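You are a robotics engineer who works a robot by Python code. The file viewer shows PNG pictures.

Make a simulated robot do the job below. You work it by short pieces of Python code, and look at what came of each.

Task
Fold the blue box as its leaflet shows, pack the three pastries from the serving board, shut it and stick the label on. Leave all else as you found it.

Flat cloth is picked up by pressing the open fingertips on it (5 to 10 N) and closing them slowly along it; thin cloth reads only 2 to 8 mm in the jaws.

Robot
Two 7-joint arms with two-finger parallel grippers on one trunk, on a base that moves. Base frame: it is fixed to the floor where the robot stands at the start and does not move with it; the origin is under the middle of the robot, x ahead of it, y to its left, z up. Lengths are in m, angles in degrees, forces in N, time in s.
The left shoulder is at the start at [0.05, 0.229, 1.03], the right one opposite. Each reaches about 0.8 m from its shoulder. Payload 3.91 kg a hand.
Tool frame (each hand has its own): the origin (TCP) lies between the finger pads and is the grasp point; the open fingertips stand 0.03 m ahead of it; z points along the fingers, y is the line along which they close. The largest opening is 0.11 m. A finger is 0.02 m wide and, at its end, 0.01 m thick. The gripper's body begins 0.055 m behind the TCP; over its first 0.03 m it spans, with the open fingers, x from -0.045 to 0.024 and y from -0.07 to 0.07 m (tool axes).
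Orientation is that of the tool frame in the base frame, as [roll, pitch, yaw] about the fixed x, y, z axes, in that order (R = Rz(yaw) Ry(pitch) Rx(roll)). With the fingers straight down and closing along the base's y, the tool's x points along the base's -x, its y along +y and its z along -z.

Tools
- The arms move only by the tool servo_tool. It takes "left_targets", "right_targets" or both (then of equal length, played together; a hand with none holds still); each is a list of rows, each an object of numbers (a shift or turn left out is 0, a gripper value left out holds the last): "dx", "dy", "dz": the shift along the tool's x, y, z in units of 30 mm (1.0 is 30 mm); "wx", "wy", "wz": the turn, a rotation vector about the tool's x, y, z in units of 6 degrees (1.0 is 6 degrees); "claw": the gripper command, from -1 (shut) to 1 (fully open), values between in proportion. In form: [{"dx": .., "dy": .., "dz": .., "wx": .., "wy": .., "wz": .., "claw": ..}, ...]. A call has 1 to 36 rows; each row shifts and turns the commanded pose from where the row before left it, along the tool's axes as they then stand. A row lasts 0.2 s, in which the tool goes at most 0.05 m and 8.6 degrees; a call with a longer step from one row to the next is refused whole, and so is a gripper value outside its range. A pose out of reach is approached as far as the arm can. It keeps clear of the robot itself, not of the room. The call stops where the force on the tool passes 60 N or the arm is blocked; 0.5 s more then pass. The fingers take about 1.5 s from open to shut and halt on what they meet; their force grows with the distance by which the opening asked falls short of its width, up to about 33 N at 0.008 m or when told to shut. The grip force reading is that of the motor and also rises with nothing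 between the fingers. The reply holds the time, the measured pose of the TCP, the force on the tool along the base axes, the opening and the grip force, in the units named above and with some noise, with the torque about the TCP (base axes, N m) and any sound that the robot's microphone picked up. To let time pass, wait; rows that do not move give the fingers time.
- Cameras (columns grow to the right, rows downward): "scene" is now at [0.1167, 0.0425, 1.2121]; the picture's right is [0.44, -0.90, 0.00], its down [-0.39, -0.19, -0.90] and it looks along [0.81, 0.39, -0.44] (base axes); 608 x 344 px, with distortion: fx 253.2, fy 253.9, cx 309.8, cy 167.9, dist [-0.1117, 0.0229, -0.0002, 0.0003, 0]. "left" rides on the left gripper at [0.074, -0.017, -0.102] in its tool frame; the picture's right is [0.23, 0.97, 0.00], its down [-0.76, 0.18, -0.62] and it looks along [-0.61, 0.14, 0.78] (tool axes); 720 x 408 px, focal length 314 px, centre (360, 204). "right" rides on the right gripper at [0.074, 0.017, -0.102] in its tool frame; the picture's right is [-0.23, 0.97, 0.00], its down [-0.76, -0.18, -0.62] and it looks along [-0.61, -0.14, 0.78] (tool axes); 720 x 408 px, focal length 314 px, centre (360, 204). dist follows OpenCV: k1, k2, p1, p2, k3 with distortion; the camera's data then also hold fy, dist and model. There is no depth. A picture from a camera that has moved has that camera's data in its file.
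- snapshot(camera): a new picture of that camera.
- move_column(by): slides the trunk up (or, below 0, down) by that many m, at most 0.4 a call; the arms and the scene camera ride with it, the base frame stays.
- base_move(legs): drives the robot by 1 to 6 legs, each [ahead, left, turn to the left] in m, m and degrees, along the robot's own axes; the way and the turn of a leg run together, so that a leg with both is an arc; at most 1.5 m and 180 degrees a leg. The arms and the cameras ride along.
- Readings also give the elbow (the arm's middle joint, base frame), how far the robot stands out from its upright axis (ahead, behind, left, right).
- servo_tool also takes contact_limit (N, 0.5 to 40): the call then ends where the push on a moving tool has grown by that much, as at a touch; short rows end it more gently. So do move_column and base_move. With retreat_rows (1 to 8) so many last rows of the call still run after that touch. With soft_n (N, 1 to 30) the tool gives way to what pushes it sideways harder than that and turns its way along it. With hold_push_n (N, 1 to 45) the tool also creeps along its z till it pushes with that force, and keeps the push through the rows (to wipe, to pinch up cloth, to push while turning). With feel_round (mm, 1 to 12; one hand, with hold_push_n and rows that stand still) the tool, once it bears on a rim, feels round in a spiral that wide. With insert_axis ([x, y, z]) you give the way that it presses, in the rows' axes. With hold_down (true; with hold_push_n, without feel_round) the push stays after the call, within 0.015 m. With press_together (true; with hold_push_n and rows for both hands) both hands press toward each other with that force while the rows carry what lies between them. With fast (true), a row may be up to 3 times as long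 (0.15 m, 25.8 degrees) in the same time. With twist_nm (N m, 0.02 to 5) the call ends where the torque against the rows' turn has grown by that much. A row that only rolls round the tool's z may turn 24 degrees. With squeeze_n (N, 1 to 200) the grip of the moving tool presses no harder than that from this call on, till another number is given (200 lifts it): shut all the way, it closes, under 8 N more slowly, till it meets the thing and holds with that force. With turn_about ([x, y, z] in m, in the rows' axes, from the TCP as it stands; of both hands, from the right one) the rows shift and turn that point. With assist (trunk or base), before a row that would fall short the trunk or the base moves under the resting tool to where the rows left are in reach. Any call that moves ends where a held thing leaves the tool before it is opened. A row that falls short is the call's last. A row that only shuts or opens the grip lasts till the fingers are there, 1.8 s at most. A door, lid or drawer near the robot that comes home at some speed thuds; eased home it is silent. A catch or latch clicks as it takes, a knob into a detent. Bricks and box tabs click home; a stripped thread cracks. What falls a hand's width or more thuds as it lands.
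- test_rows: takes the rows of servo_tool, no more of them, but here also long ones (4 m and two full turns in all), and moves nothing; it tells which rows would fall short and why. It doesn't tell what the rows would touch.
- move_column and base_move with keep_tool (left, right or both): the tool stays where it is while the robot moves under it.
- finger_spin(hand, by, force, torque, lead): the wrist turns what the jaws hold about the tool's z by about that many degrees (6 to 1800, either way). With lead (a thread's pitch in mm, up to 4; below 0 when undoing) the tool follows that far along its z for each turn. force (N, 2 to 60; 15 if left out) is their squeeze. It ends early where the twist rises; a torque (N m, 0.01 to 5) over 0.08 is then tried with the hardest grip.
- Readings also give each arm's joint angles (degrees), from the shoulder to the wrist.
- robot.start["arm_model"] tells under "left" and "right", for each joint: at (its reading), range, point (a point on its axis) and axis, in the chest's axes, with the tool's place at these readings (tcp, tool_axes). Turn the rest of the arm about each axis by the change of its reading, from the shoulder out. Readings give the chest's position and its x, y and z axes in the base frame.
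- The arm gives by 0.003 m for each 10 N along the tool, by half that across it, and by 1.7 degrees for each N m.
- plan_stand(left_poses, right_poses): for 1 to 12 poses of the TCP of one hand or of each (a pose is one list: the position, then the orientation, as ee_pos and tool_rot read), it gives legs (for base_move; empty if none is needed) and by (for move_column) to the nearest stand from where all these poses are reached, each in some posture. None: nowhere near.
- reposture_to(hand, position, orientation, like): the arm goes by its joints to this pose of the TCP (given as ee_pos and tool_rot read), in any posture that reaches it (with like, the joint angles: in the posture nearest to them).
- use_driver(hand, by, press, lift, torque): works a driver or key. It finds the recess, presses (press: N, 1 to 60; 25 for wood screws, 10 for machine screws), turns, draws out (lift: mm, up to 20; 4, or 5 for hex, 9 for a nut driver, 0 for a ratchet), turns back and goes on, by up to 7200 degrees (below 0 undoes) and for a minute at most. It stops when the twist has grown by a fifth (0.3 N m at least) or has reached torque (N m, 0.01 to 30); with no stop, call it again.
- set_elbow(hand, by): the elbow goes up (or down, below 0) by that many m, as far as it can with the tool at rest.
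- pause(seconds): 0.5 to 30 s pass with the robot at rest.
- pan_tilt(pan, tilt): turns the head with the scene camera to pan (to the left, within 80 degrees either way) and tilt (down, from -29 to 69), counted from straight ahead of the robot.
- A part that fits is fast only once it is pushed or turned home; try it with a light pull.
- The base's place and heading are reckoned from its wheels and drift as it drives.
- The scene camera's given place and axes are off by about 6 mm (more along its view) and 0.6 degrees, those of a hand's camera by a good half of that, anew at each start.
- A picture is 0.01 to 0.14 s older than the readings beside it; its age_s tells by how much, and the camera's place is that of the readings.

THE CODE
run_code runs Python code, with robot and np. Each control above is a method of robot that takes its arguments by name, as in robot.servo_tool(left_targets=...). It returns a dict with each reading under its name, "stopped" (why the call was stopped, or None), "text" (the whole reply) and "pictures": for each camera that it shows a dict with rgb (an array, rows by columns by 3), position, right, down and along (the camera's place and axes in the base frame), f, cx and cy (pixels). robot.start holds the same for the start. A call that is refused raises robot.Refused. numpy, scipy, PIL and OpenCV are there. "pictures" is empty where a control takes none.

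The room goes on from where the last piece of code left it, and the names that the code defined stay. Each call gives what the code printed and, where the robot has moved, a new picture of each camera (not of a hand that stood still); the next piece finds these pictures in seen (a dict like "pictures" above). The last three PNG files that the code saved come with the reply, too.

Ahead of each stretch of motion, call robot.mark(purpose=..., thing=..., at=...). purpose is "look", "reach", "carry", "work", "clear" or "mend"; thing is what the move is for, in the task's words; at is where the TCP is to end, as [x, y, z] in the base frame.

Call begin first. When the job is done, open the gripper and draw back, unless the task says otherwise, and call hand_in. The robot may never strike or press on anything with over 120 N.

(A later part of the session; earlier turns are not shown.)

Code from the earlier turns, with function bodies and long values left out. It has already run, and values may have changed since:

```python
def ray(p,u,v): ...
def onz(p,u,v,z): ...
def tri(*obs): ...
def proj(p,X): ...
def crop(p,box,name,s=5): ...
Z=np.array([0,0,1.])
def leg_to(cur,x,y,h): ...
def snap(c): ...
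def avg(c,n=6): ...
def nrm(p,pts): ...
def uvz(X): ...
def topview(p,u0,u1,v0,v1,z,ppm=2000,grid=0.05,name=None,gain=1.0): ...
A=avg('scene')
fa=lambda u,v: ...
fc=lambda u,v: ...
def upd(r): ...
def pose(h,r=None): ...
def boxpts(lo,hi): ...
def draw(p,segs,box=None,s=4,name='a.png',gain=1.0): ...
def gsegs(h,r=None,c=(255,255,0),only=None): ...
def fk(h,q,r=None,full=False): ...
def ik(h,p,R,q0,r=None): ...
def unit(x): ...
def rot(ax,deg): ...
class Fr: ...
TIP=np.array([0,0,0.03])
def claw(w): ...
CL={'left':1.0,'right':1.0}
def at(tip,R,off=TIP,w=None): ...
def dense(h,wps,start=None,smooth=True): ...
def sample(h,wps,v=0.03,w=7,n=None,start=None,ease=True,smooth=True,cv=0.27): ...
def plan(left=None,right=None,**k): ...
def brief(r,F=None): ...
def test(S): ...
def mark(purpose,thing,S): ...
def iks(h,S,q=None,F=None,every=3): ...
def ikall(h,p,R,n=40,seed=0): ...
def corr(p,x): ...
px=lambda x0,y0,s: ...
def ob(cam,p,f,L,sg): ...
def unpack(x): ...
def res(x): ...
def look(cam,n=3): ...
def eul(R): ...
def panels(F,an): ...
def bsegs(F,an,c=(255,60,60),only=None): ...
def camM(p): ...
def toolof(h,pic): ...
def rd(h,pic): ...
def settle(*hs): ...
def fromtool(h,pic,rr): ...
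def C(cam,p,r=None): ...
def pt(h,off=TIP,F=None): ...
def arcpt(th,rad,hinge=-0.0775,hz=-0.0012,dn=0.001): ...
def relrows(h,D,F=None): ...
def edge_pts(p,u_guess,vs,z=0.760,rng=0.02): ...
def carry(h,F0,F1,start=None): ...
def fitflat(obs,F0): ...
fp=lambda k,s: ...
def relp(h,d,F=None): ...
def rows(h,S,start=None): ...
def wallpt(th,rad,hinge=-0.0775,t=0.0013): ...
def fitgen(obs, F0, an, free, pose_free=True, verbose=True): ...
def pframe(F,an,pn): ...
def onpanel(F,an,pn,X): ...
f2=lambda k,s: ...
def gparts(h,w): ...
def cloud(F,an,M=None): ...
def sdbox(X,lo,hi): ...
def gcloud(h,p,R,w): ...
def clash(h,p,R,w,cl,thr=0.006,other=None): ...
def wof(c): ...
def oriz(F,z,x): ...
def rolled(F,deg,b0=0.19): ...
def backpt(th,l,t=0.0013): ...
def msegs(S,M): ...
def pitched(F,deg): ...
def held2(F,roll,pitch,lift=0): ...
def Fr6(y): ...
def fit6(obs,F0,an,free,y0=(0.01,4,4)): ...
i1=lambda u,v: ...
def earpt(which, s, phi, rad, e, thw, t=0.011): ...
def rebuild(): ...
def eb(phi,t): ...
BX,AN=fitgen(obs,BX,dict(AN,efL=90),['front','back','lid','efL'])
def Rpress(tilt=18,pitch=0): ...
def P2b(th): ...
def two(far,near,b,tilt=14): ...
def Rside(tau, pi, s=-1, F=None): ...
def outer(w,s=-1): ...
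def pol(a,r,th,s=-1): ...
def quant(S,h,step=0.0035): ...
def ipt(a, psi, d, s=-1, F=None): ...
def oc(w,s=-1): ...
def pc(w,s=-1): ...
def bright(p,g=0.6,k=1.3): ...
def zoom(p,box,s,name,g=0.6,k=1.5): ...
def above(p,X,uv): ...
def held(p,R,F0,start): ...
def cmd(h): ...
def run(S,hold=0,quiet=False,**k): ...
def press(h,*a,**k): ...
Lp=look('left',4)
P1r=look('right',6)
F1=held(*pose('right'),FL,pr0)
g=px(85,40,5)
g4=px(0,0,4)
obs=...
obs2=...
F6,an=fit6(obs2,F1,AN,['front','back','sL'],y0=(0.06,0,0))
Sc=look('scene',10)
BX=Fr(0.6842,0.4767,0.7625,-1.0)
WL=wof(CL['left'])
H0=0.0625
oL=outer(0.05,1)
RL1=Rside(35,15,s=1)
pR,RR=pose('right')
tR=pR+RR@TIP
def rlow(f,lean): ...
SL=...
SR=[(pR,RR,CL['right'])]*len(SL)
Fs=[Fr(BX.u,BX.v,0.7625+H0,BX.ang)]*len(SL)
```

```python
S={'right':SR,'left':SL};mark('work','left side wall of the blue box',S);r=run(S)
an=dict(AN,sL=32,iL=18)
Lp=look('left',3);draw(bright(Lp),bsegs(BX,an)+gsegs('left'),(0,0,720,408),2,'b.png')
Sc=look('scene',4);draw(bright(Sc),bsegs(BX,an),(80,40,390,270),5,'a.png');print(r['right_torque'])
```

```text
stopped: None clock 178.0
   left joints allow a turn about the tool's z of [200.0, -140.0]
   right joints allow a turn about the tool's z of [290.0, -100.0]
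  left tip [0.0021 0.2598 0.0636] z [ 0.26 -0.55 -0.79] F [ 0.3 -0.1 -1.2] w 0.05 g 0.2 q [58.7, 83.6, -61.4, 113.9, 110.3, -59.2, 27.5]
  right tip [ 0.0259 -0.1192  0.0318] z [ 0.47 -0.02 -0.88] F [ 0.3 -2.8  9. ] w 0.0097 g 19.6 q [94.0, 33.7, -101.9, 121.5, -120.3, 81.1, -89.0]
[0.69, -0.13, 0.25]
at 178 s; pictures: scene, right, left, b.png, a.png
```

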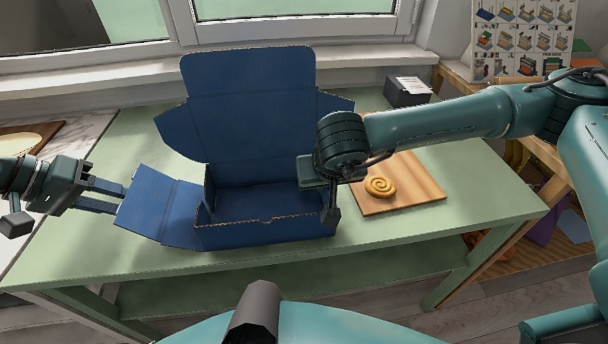

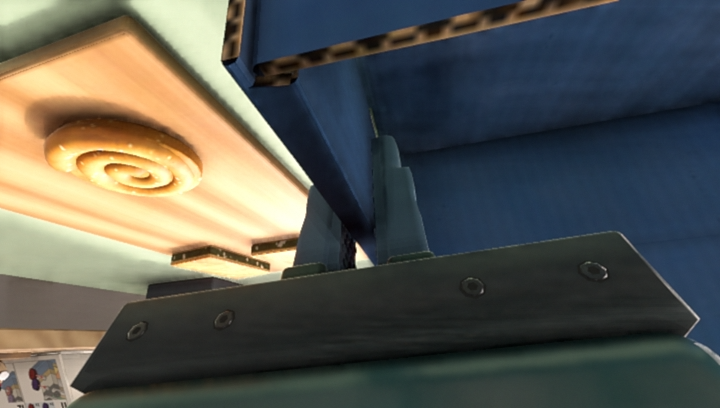

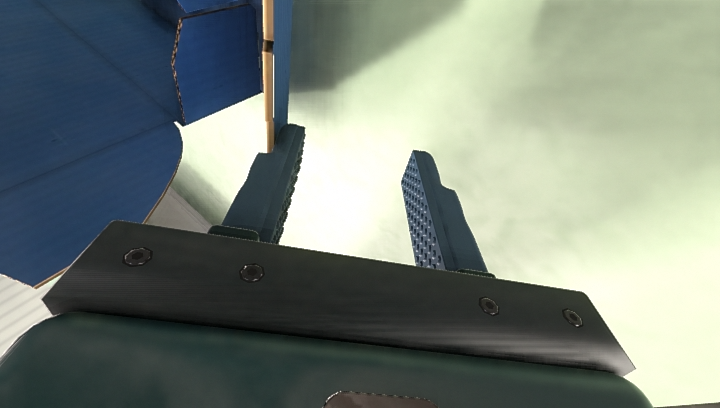

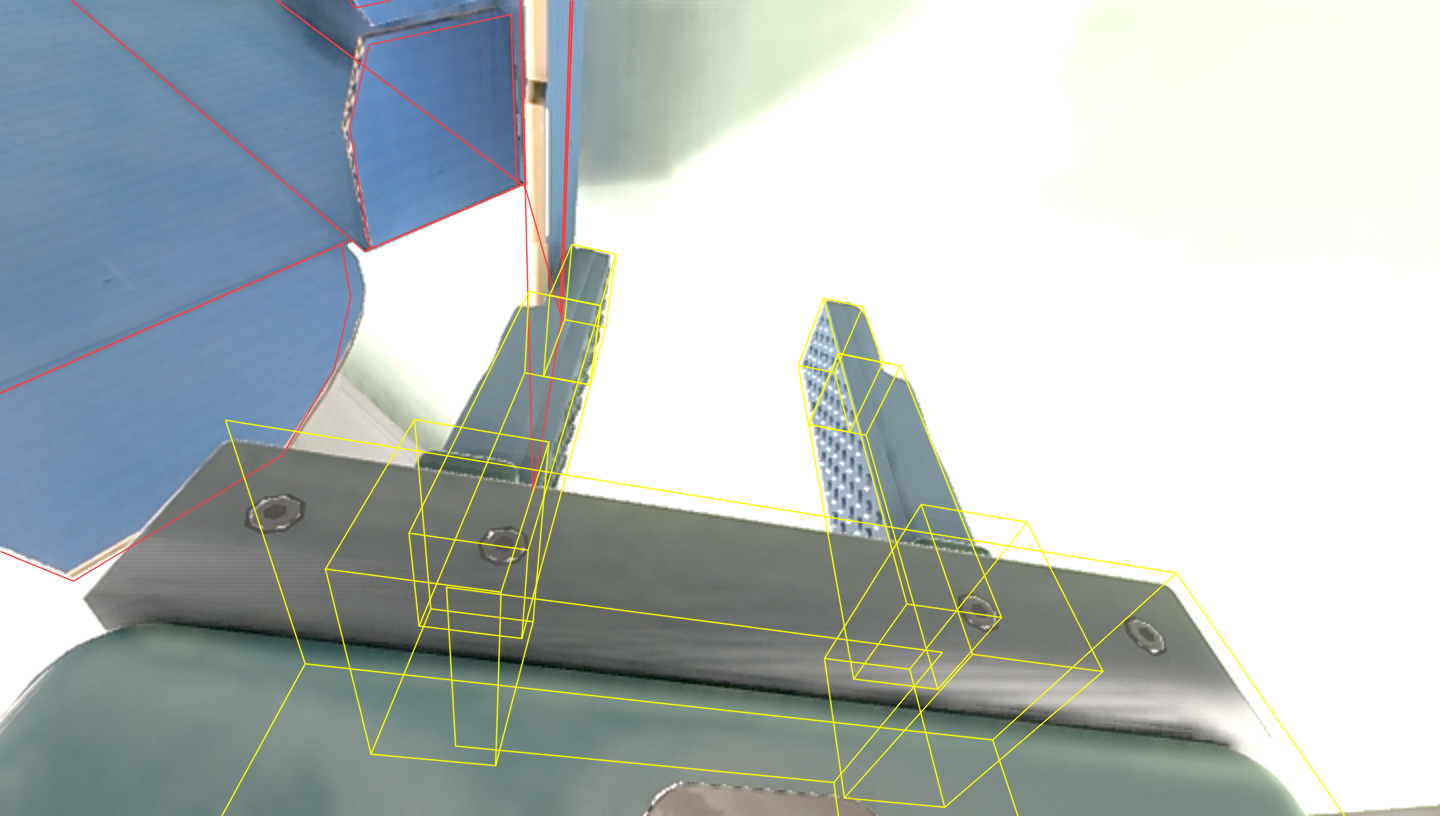

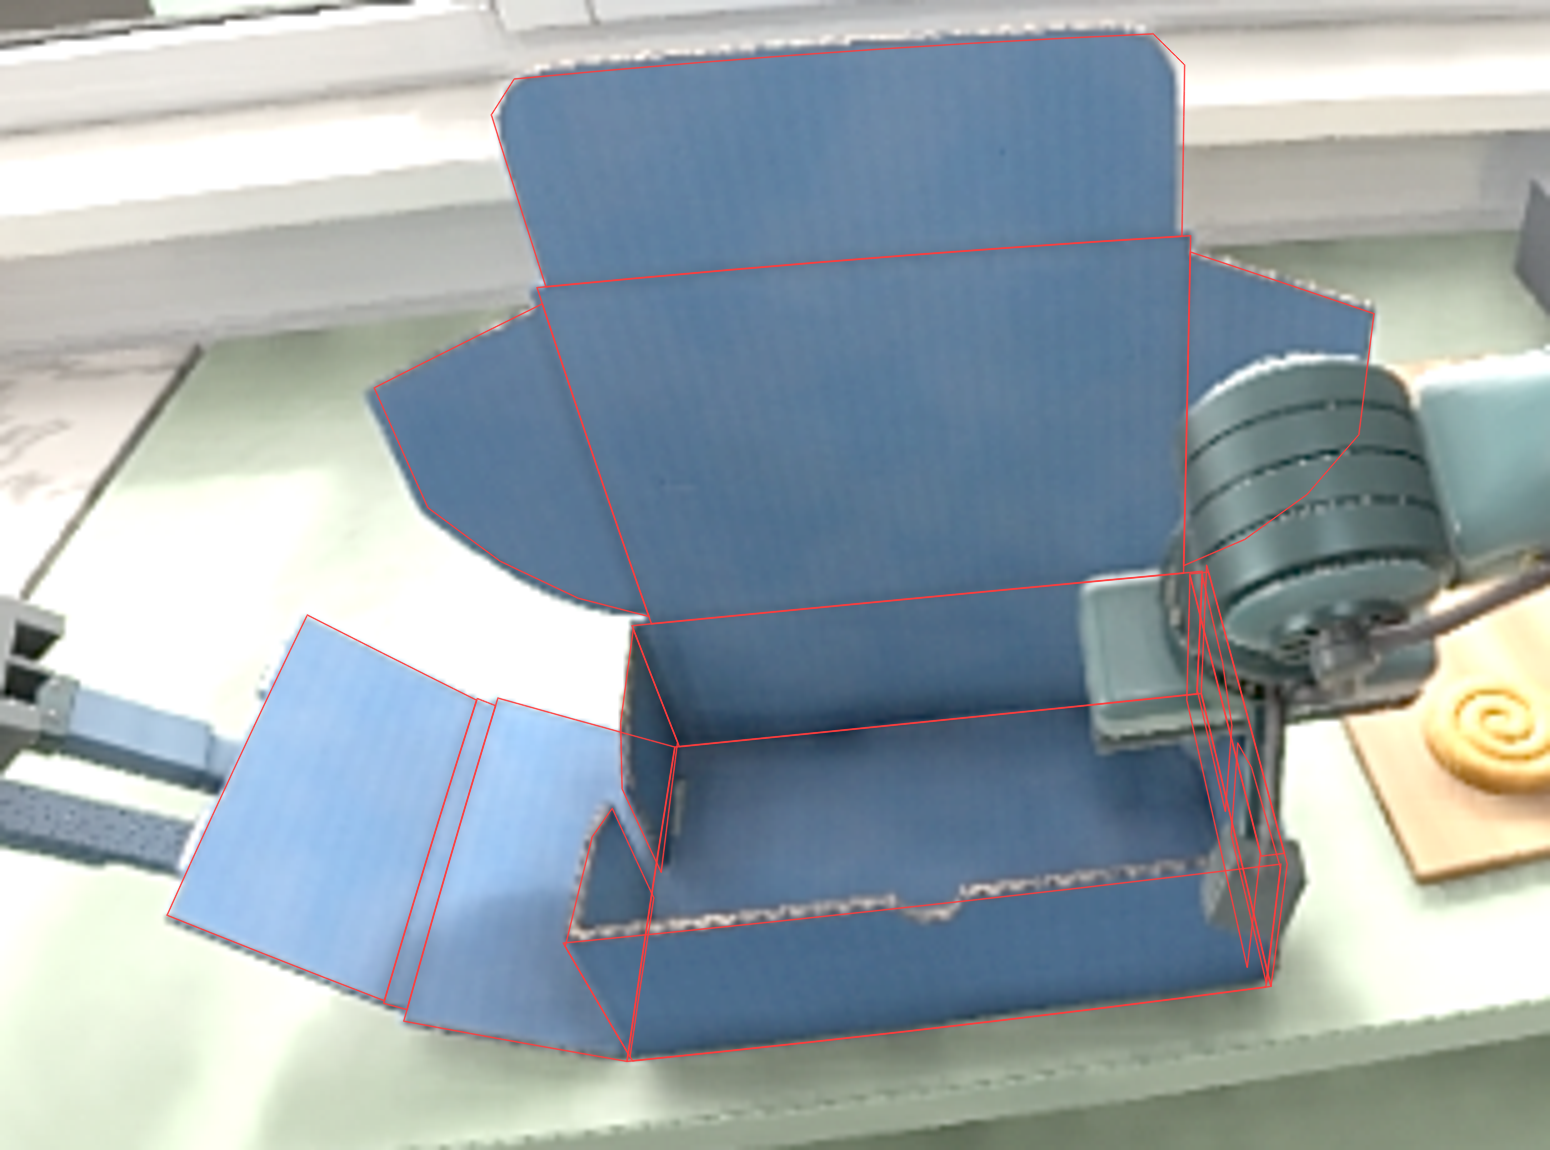

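```python
s=1;W1=0.068;WL=0.05
wC=[at(pol(0.003,0.137,51,1),Rside(35,16,1),outer(WL,1),WL),at(pol(0.005,0.133,66,1),Rside(33,18,1),outer(0.054,1),0.054),at(pol(0.008,0.129,83,1),Rside(29,21,1),outer(W1,1),W1),
    at(ipt(0.012,110,0.047,1),Rside(25,23,1),oc(W1,1),W1),at(ipt(0.016,135,0.050,1),Rside(19,25,1),oc(W1,1),W1),at(ipt(0.018,160,0.053,1),Rside(13,27,1),oc(W1,1),W1),
    at(ipt(0.018,185,0.046,1),Rside(7,28,1),pc(W1,1),W1)]
SC=plan(left=wC,v=0.018,cv=0.12);SC['left']=quant(SC['left'],'left')
oth=gcloud('right',*pose('right'),0.01)
for i,(p,R,c) in enumerate(SC['left']):
    w=wof(c);X=BX.inv(p+R@oc(w,1));Y=BX.inv(p+R@pc(w,1));th=np.degrees(np.arctan2(X[2],X[1]-0.12))
    if X[1]>0.12: an=dict(AN,sL=th-6,iL=20)
    else:
        ps=max(np.degrees(np.arctan2(Q[2]-0.080,Q[1]-0.115))%360 for Q in (X,Y));an=dict(AN,sL=90,iL=ps-88)
    print(i,X.round(3),round(w,3),round(an['sL']),round(an['iL']),clash('left',p,R,w,cloud(BX,an),0.014,oth))
q=iks('left',SC['left'])
mark('work','left side wall and inner wall of the blue box',SC);r=run(SC)
an=dict(AN,sL=91,iL=93)
Lp=look('left',3);draw(bright(Lp),bsegs(BX,an)+gsegs('left'),(0,0,720,408),2,'b.png')
Sc=look('scene',6);draw(bright(Sc),bsegs(BX,an),(120,40,390,270),5,'a.png');zoom(Sc,(185,150,285,262),10,'c.png')
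```

```text
0 [-0.006  0.226  0.087] 0.05 33 20 {'tip/iL': 2, 'fin/iL': 0}
1 [-0.005  0.215  0.096] 0.05 39 20 {'tip/iL': 2, 'fin/iL': 0}
2 [-0.004  0.202  0.105] 0.05 46 20 {'tip/iL': 2, 'fin/iL': 2}
3 [-0.004  0.187  0.113] 0.05 53 20 {'tip/iL': 2, 'fin/iL': 4}
4 [-0.002  0.17   0.119] 0.055 61 20 {'tip/iL': 1, 'fin/iL': 6}
5 [-0.002  0.154  0.121] 0.061 68 20 {'tip/iL': 1, 'fin/iL': 8}
6 [-0.     0.138  0.124] 0.067 76 20 {'tip/iL': -1, 'fin/iL': 9}
7 [0.005 0.123 0.126] 0.067 83 20 {'tip/iL': 0, 'fin/iL': 11}
8 [0.011 0.108 0.129] 0.067 90 10 {'tip/iL': -3, 'fin/iL': 3}
9 [0.015 0.093 0.124] 0.067 90 28 {'tip/iL': -3, 'fin/iL': 8}
10 [0.017 0.079 0.116] 0.067 90 47 {'tip/iL': -3, 'fin/iL': 12}
11 [0.018 0.067 0.102] 0.067 90 67 {'tip/iL': -4}
12 [0.018 0.061 0.087] 0.067 90 84 {'tip/sL': 14, 'tip/iL': -4}
13 [0.018 0.059 0.08 ] 0.067 90 93 {'tip/sL': 12, 'tip/brL': 14, 'tip/iL': -3}
0 [ 59.  83. -61. 115. 110. -59.  29.] err 0.0 0.0 elbow [0.37 0.99 1.01]
3 [ 63.  80. -60. 120. 103. -61.  42.] err 0.0 0.0 elbow [0.39 0.99 1.  ]
6 [ 67.  73. -60. 126.  90. -65.  57.] err 0.0 0.0 elbow [0.42 0.98 0.99]
9 [ 73.  60. -64. 127.  77. -75.  70.] err 0.0 0.0 elbow [0.48 0.94 0.98]
12 [ 76.  47. -72. 127.  62. -88.  79.] err 0.0 0.0 elbow [0.54 0.9  0.98]
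13 [ 77.  45. -74. 127.  60. -89.  80.] err 0.0 0.0 elbow [0.54 0.89 0.98]
stopped: None clock 181.3
   left joints allow a turn about the tool's z of [260.0, -110.0]
  left tip [0.0242 0.1018 0.0803] z [ 0.47 -0.11 -0.88] F [-0.5  0.4  1.6] w 0.0671 g 0.5 q [77.0, 45.4, -73.4, 127.0, 60.6, -89.3, 79.6]
  right tip [ 0.0257 -0.1191  0.0317] z [ 0.47 -0.03 -0.88] F [-1.6 -2.8  9.1] w 0.0097 g 18.8 q [94.1, 33.5, -101.7, 121.4, -120.1, 81.5, -88.7]
at 181 s; pictures: scene, left, b.png, a.png, c.png
```

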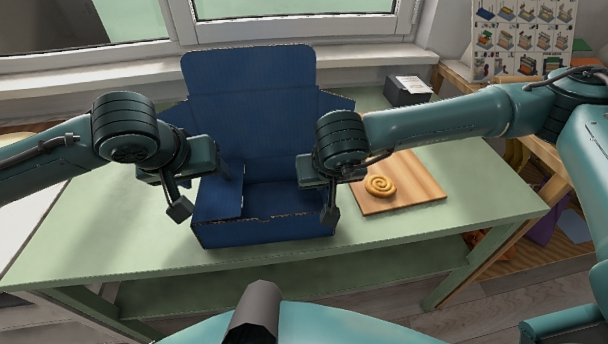

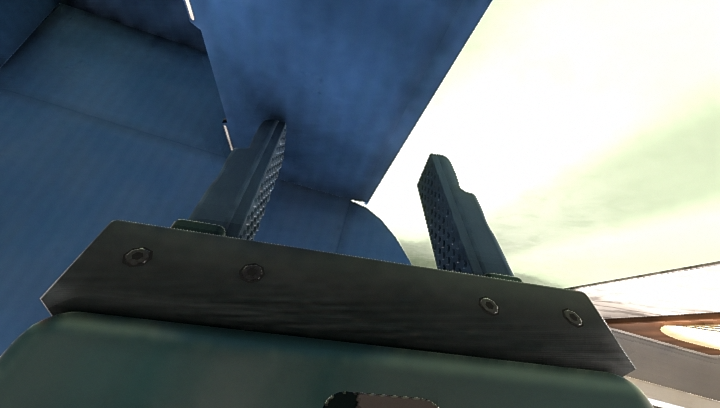

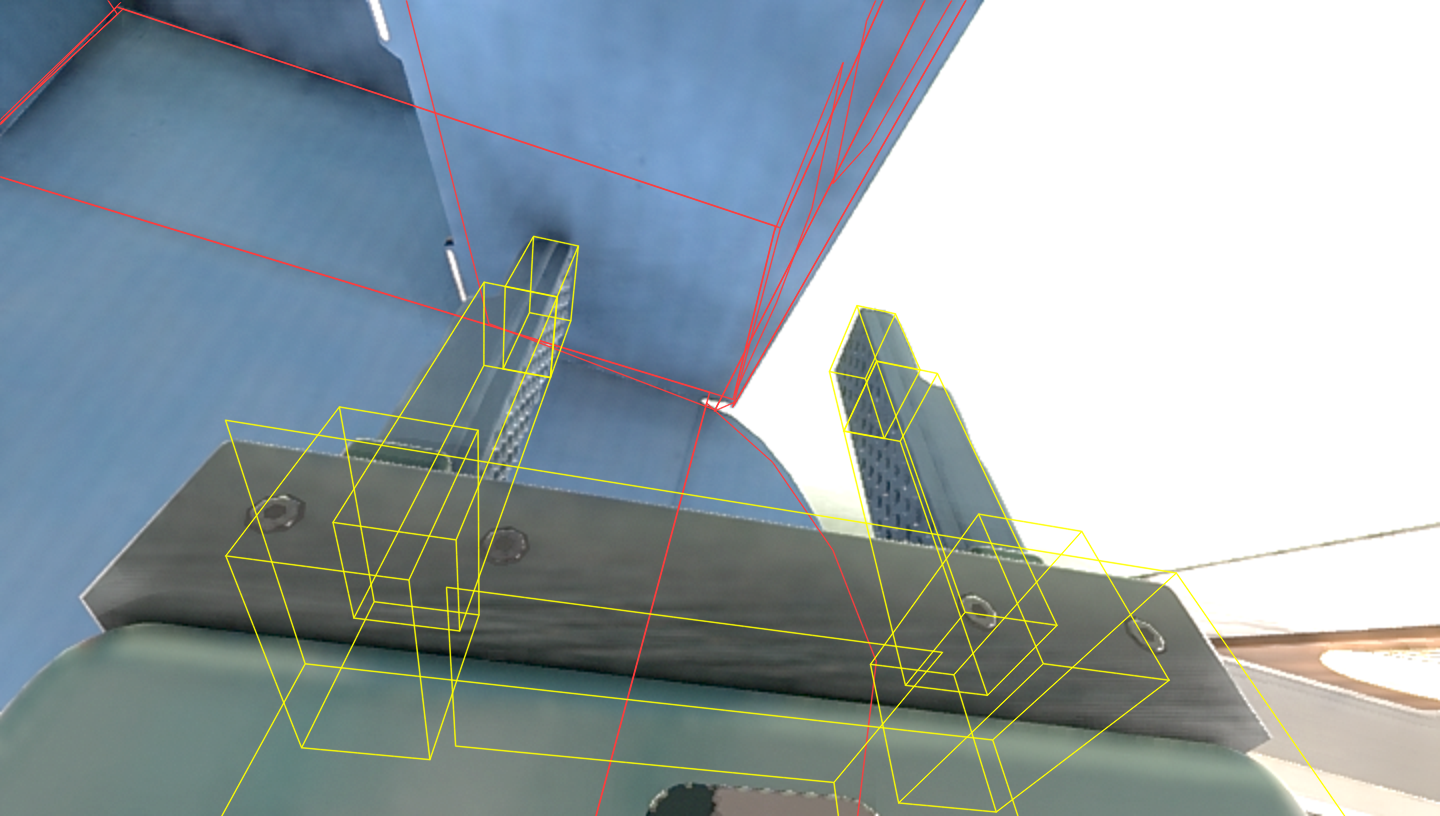

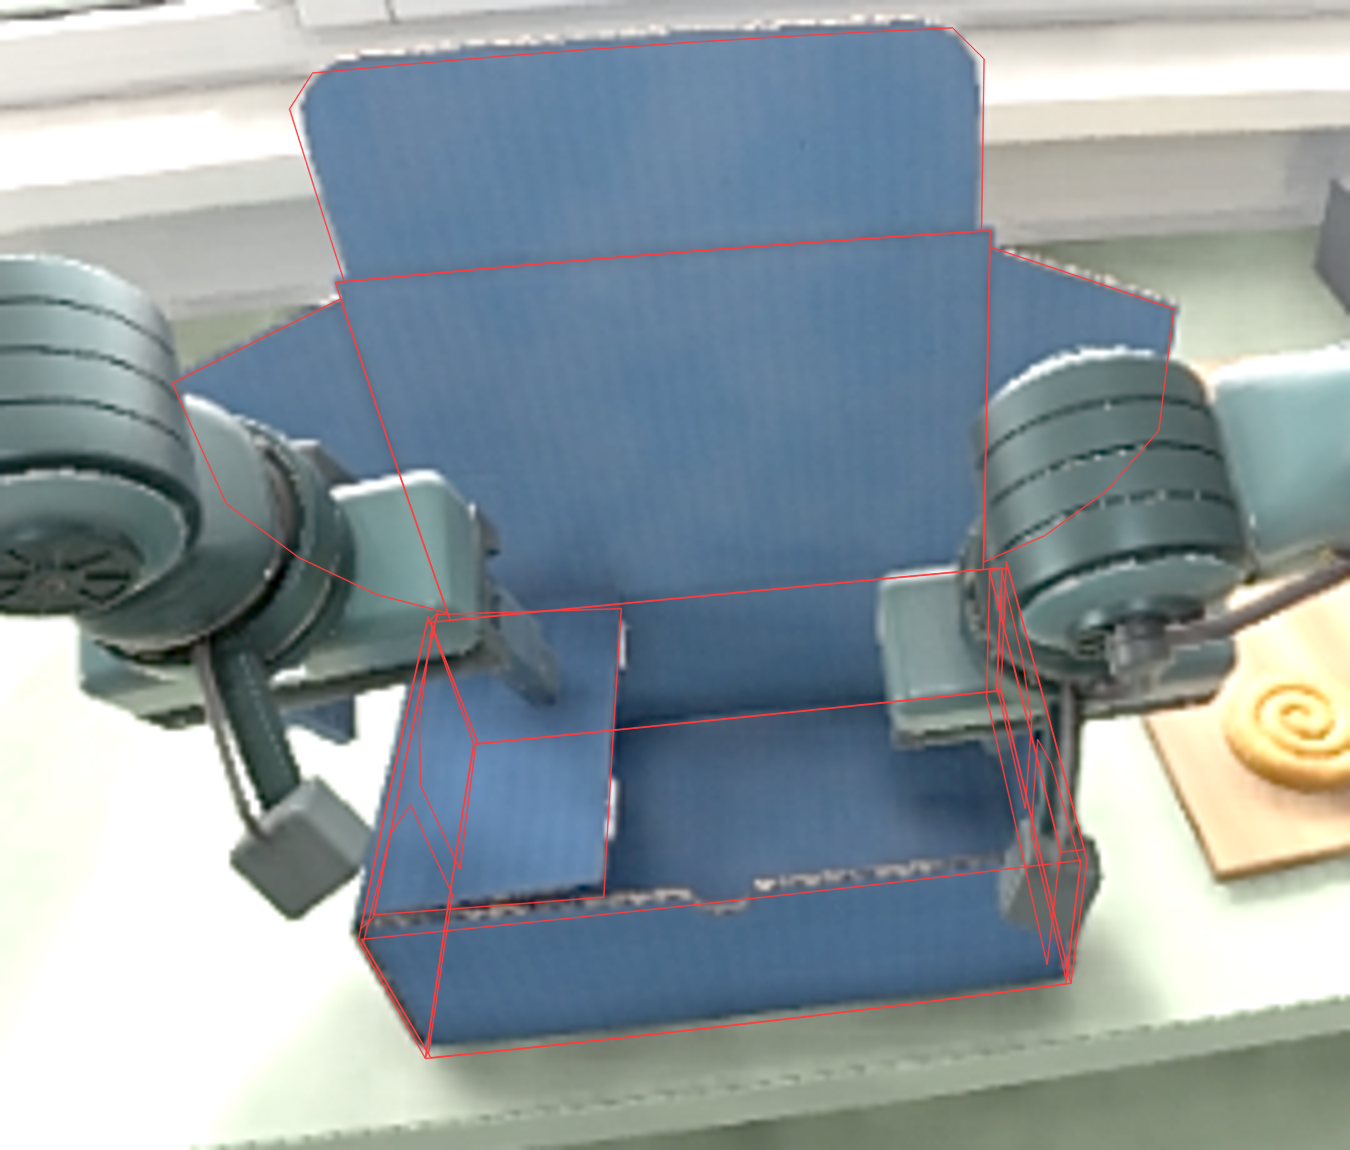

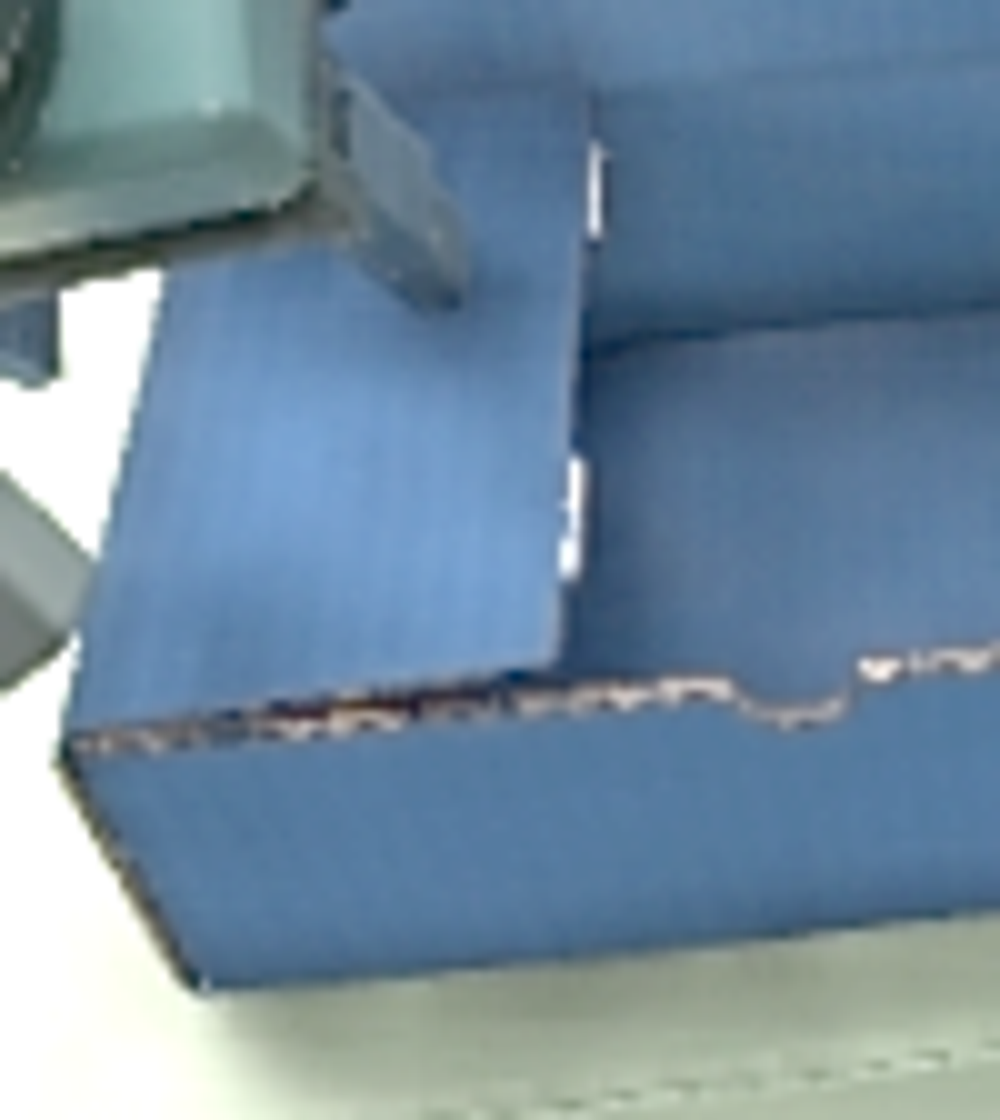

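```python
BX=Fr(0.6857,0.4767,0.7625,-1.5)
wD=[at(ipt(0.018,210,0.050,1),Rside(2,28,1),pc(0.058,1),0.058),at(ipt(0.018,235,0.054,1),Rside(0,28,1),pc(0.043,1),0.043),at(BX.P(0.025,0.1075,0.0305),Rside(0,28,1),w=0.028),
    at(BX.P(0.025,0.1125,0.0325),Rside(0,28,1),w=0.018),at(BX.P(0.025,0.117,0.0345),Rside(-1,28,1),w=0.0075)]
SD=plan(left=wD,v=0.012,cv=0.095,ease=False);SD['left']=quant(SD['left'],'left')
print([round(wof(s[2]),4) for s in SD['left']])
mark('work','left inner wall of the blue box',SD);r=run(SD,hold=2)
an=dict(AN,sL=90,iL=180)
Lp=look('left',3);draw(bright(Lp),[],(0,0,720,408),2,'b.png')
Sc=look('scene',4);draw(bright(Sc),bsegs(BX,an),(120,40,390,270),5,'a.png')
```

```text
[0.0622, 0.0576, 0.0526, 0.0476, 0.0426, 0.0376, 0.0326, 0.0275, 0.0225, 0.0175, 0.0125, 0.0075]
stopped: None clock 184.6
   left_mean force [-0.48, -2.23, 2.56]
   right_mean force [-0.62, -0.58, 7.79]
   left joints allow a turn about the tool's z of [280.0, -120.0]
  left tip [0.0267 0.1178 0.0368] z [ 0.47  0.   -0.88] F [-1.4 -1.4  2.3] w 0.0112 g 15.4 q [74.3, 44.2, -80.2, 125.2, 52.6, -89.9, 77.7]
  right tip [ 0.0254 -0.1168  0.0316] z [ 0.47 -0.02 -0.88] F [-1.  -2.3  7.8] w 0.0097 g 19.0 q [93.8, 33.4, -102.0, 121.3, -120.7, 81.2, -88.5]
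at 185 s; pictures: scene, left, b.png, a.png
```

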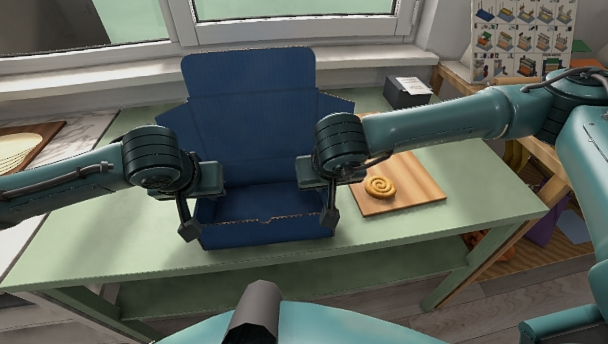

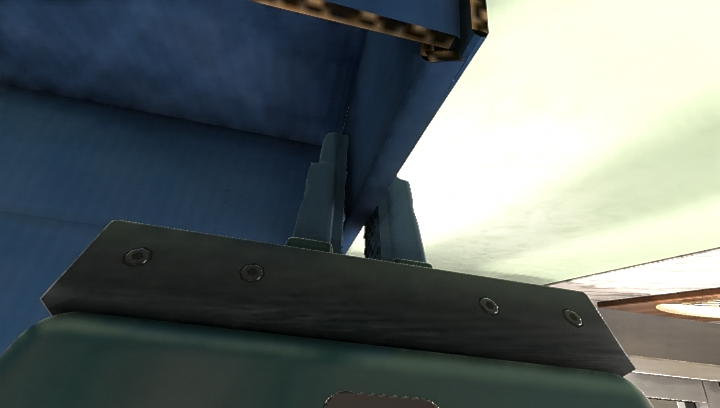

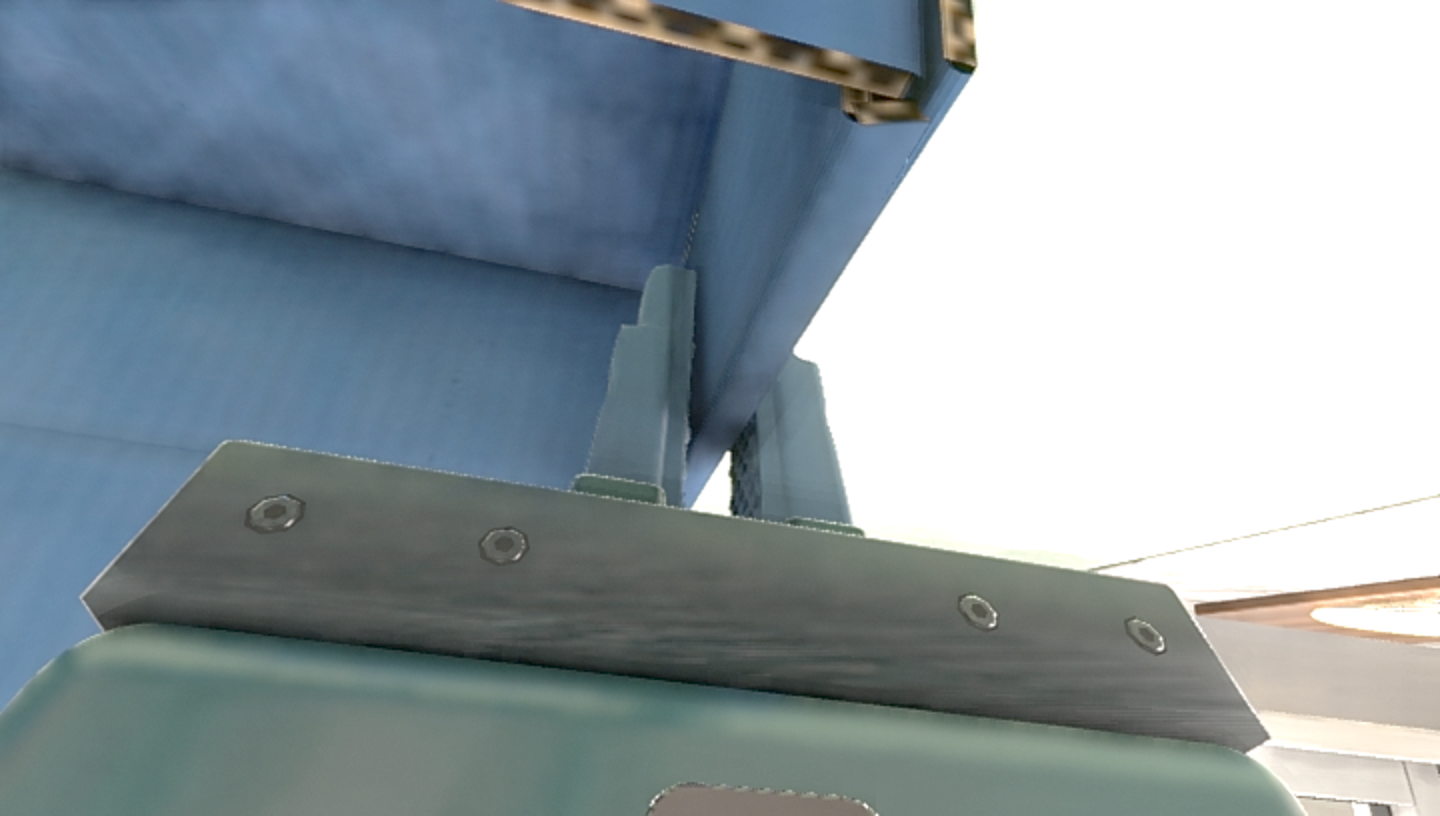

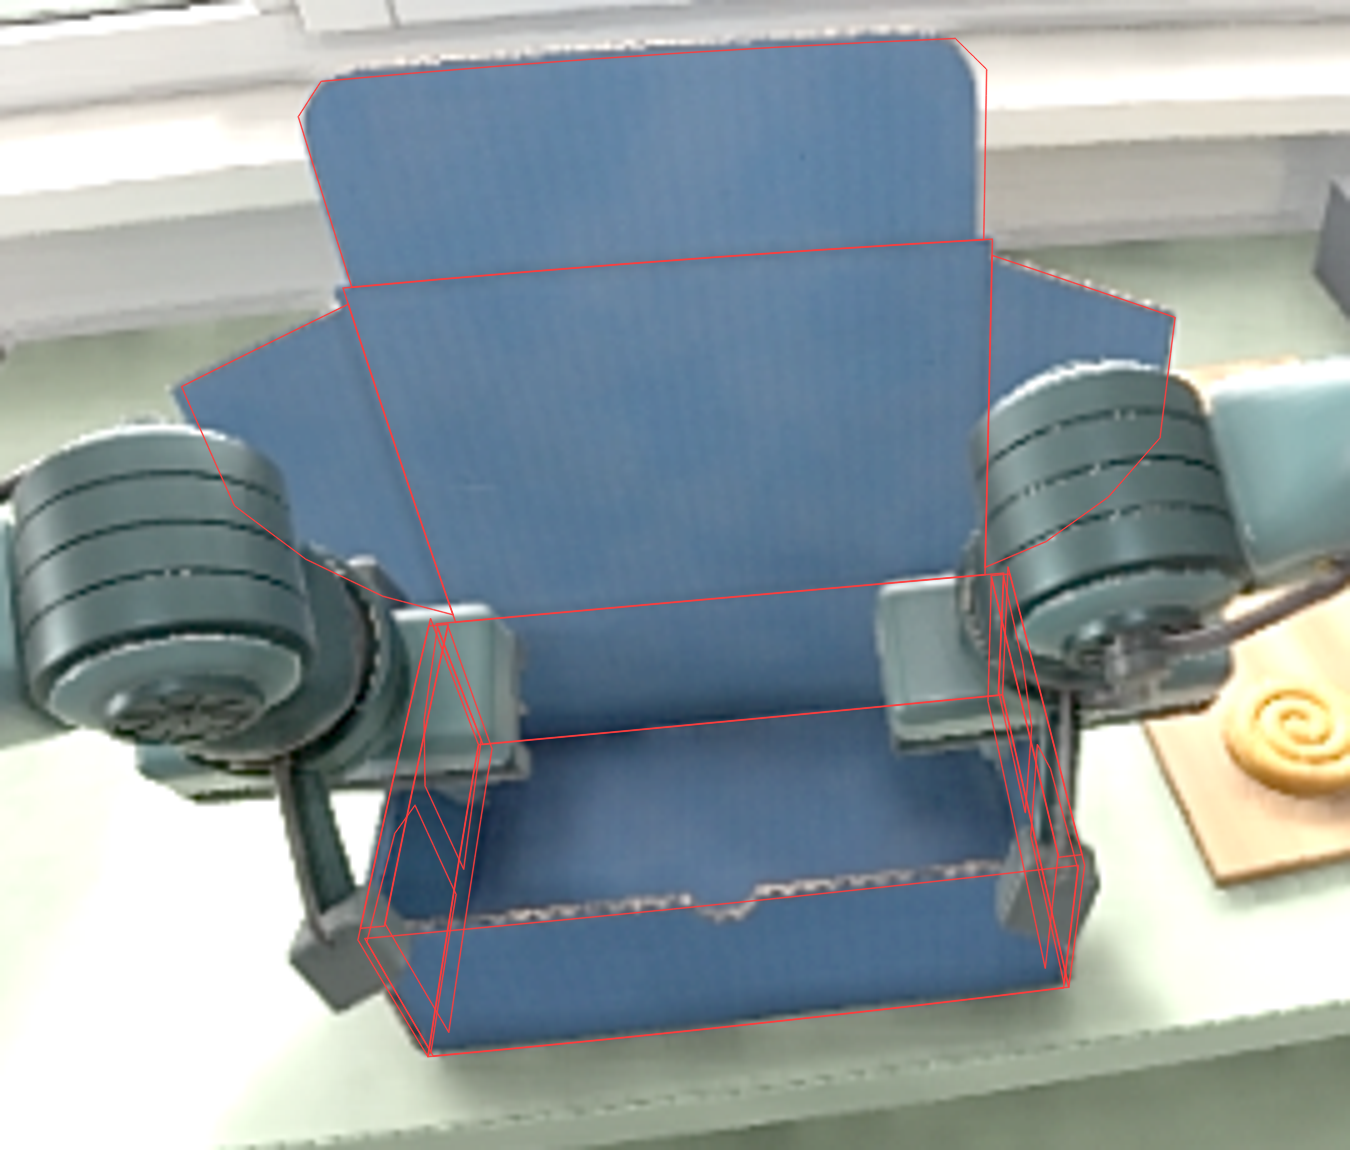

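```python
tip=pt('left')
wF=[at(BX.P(tip[0],tip[1]+0.0005,tip[2]),Rside(-4,28,1)),at(BX.P(tip[0],tip[1]+0.0005,tip[2]-0.010),Rside(-4,28,1))]
S={'left':sample('left',wF,v=0.0025,w=1.4,ease=False,smooth=False,start=cmd('left'))};print(len(S['left']))
mark('work','left inner wall of the blue box (tabs into slots)',S);r=run(S,hold=2)
Lp=look('left',4);draw(bright(Lp),[],(0,0,720,408),2,'b.png')
```

```text
7
stopped: None clock 186.6
   left_mean force [-1.57, 5.23, 16.17]
   right_mean force [1.32, -0.37, 6.78]
   left joints allow a turn about the tool's z of [280.0, -120.0]
   heard click, click
  left tip [0.028  0.1194 0.0342] z [ 0.47  0.04 -0.88] F [-3.7  4.7 16.2] w 0.0106 g 14.4 q [74.8, 42.8, -81.0, 124.3, 51.9, -92.1, 77.0]
  right tip [ 0.0255 -0.1167  0.0316] z [ 0.47 -0.02 -0.88] F [ 2.  -0.2  7.6] w 0.0097 g 19.3 q [93.7, 33.3, -102.1, 121.1, -120.7, 81.2, -88.4]
at 187 s; pictures: scene, left, b.png
```

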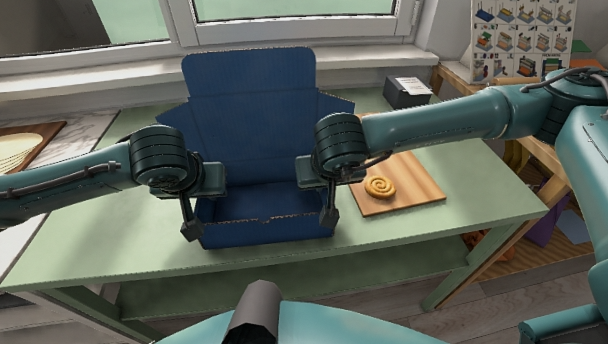

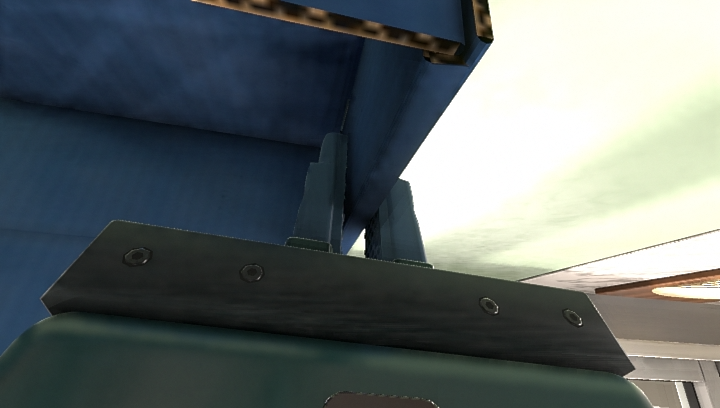

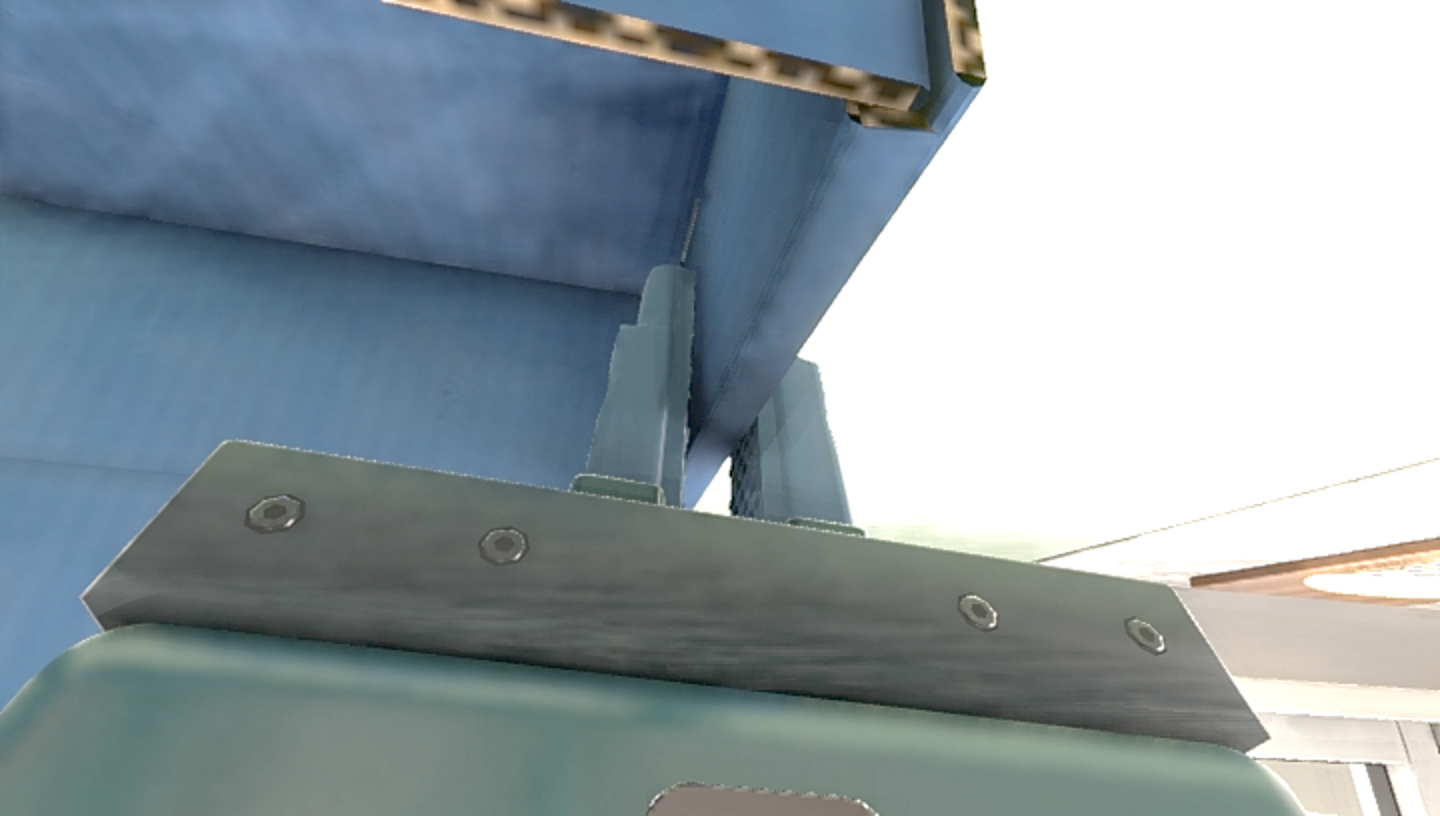

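```python
AN.update(sL=90,iL=180)
P2r=look('right',6);P2s=look('scene',8)
zoom(P1r,(50,30,330,260),5,'a.png',1,1);zoom(A,(385,100,475,190),14,'b.png',1,1);zoom(P2r,(30,100,310,290),5,'c.png',1,1)
```

```text
at 187 s; pictures: a.png, b.png, c.png
```

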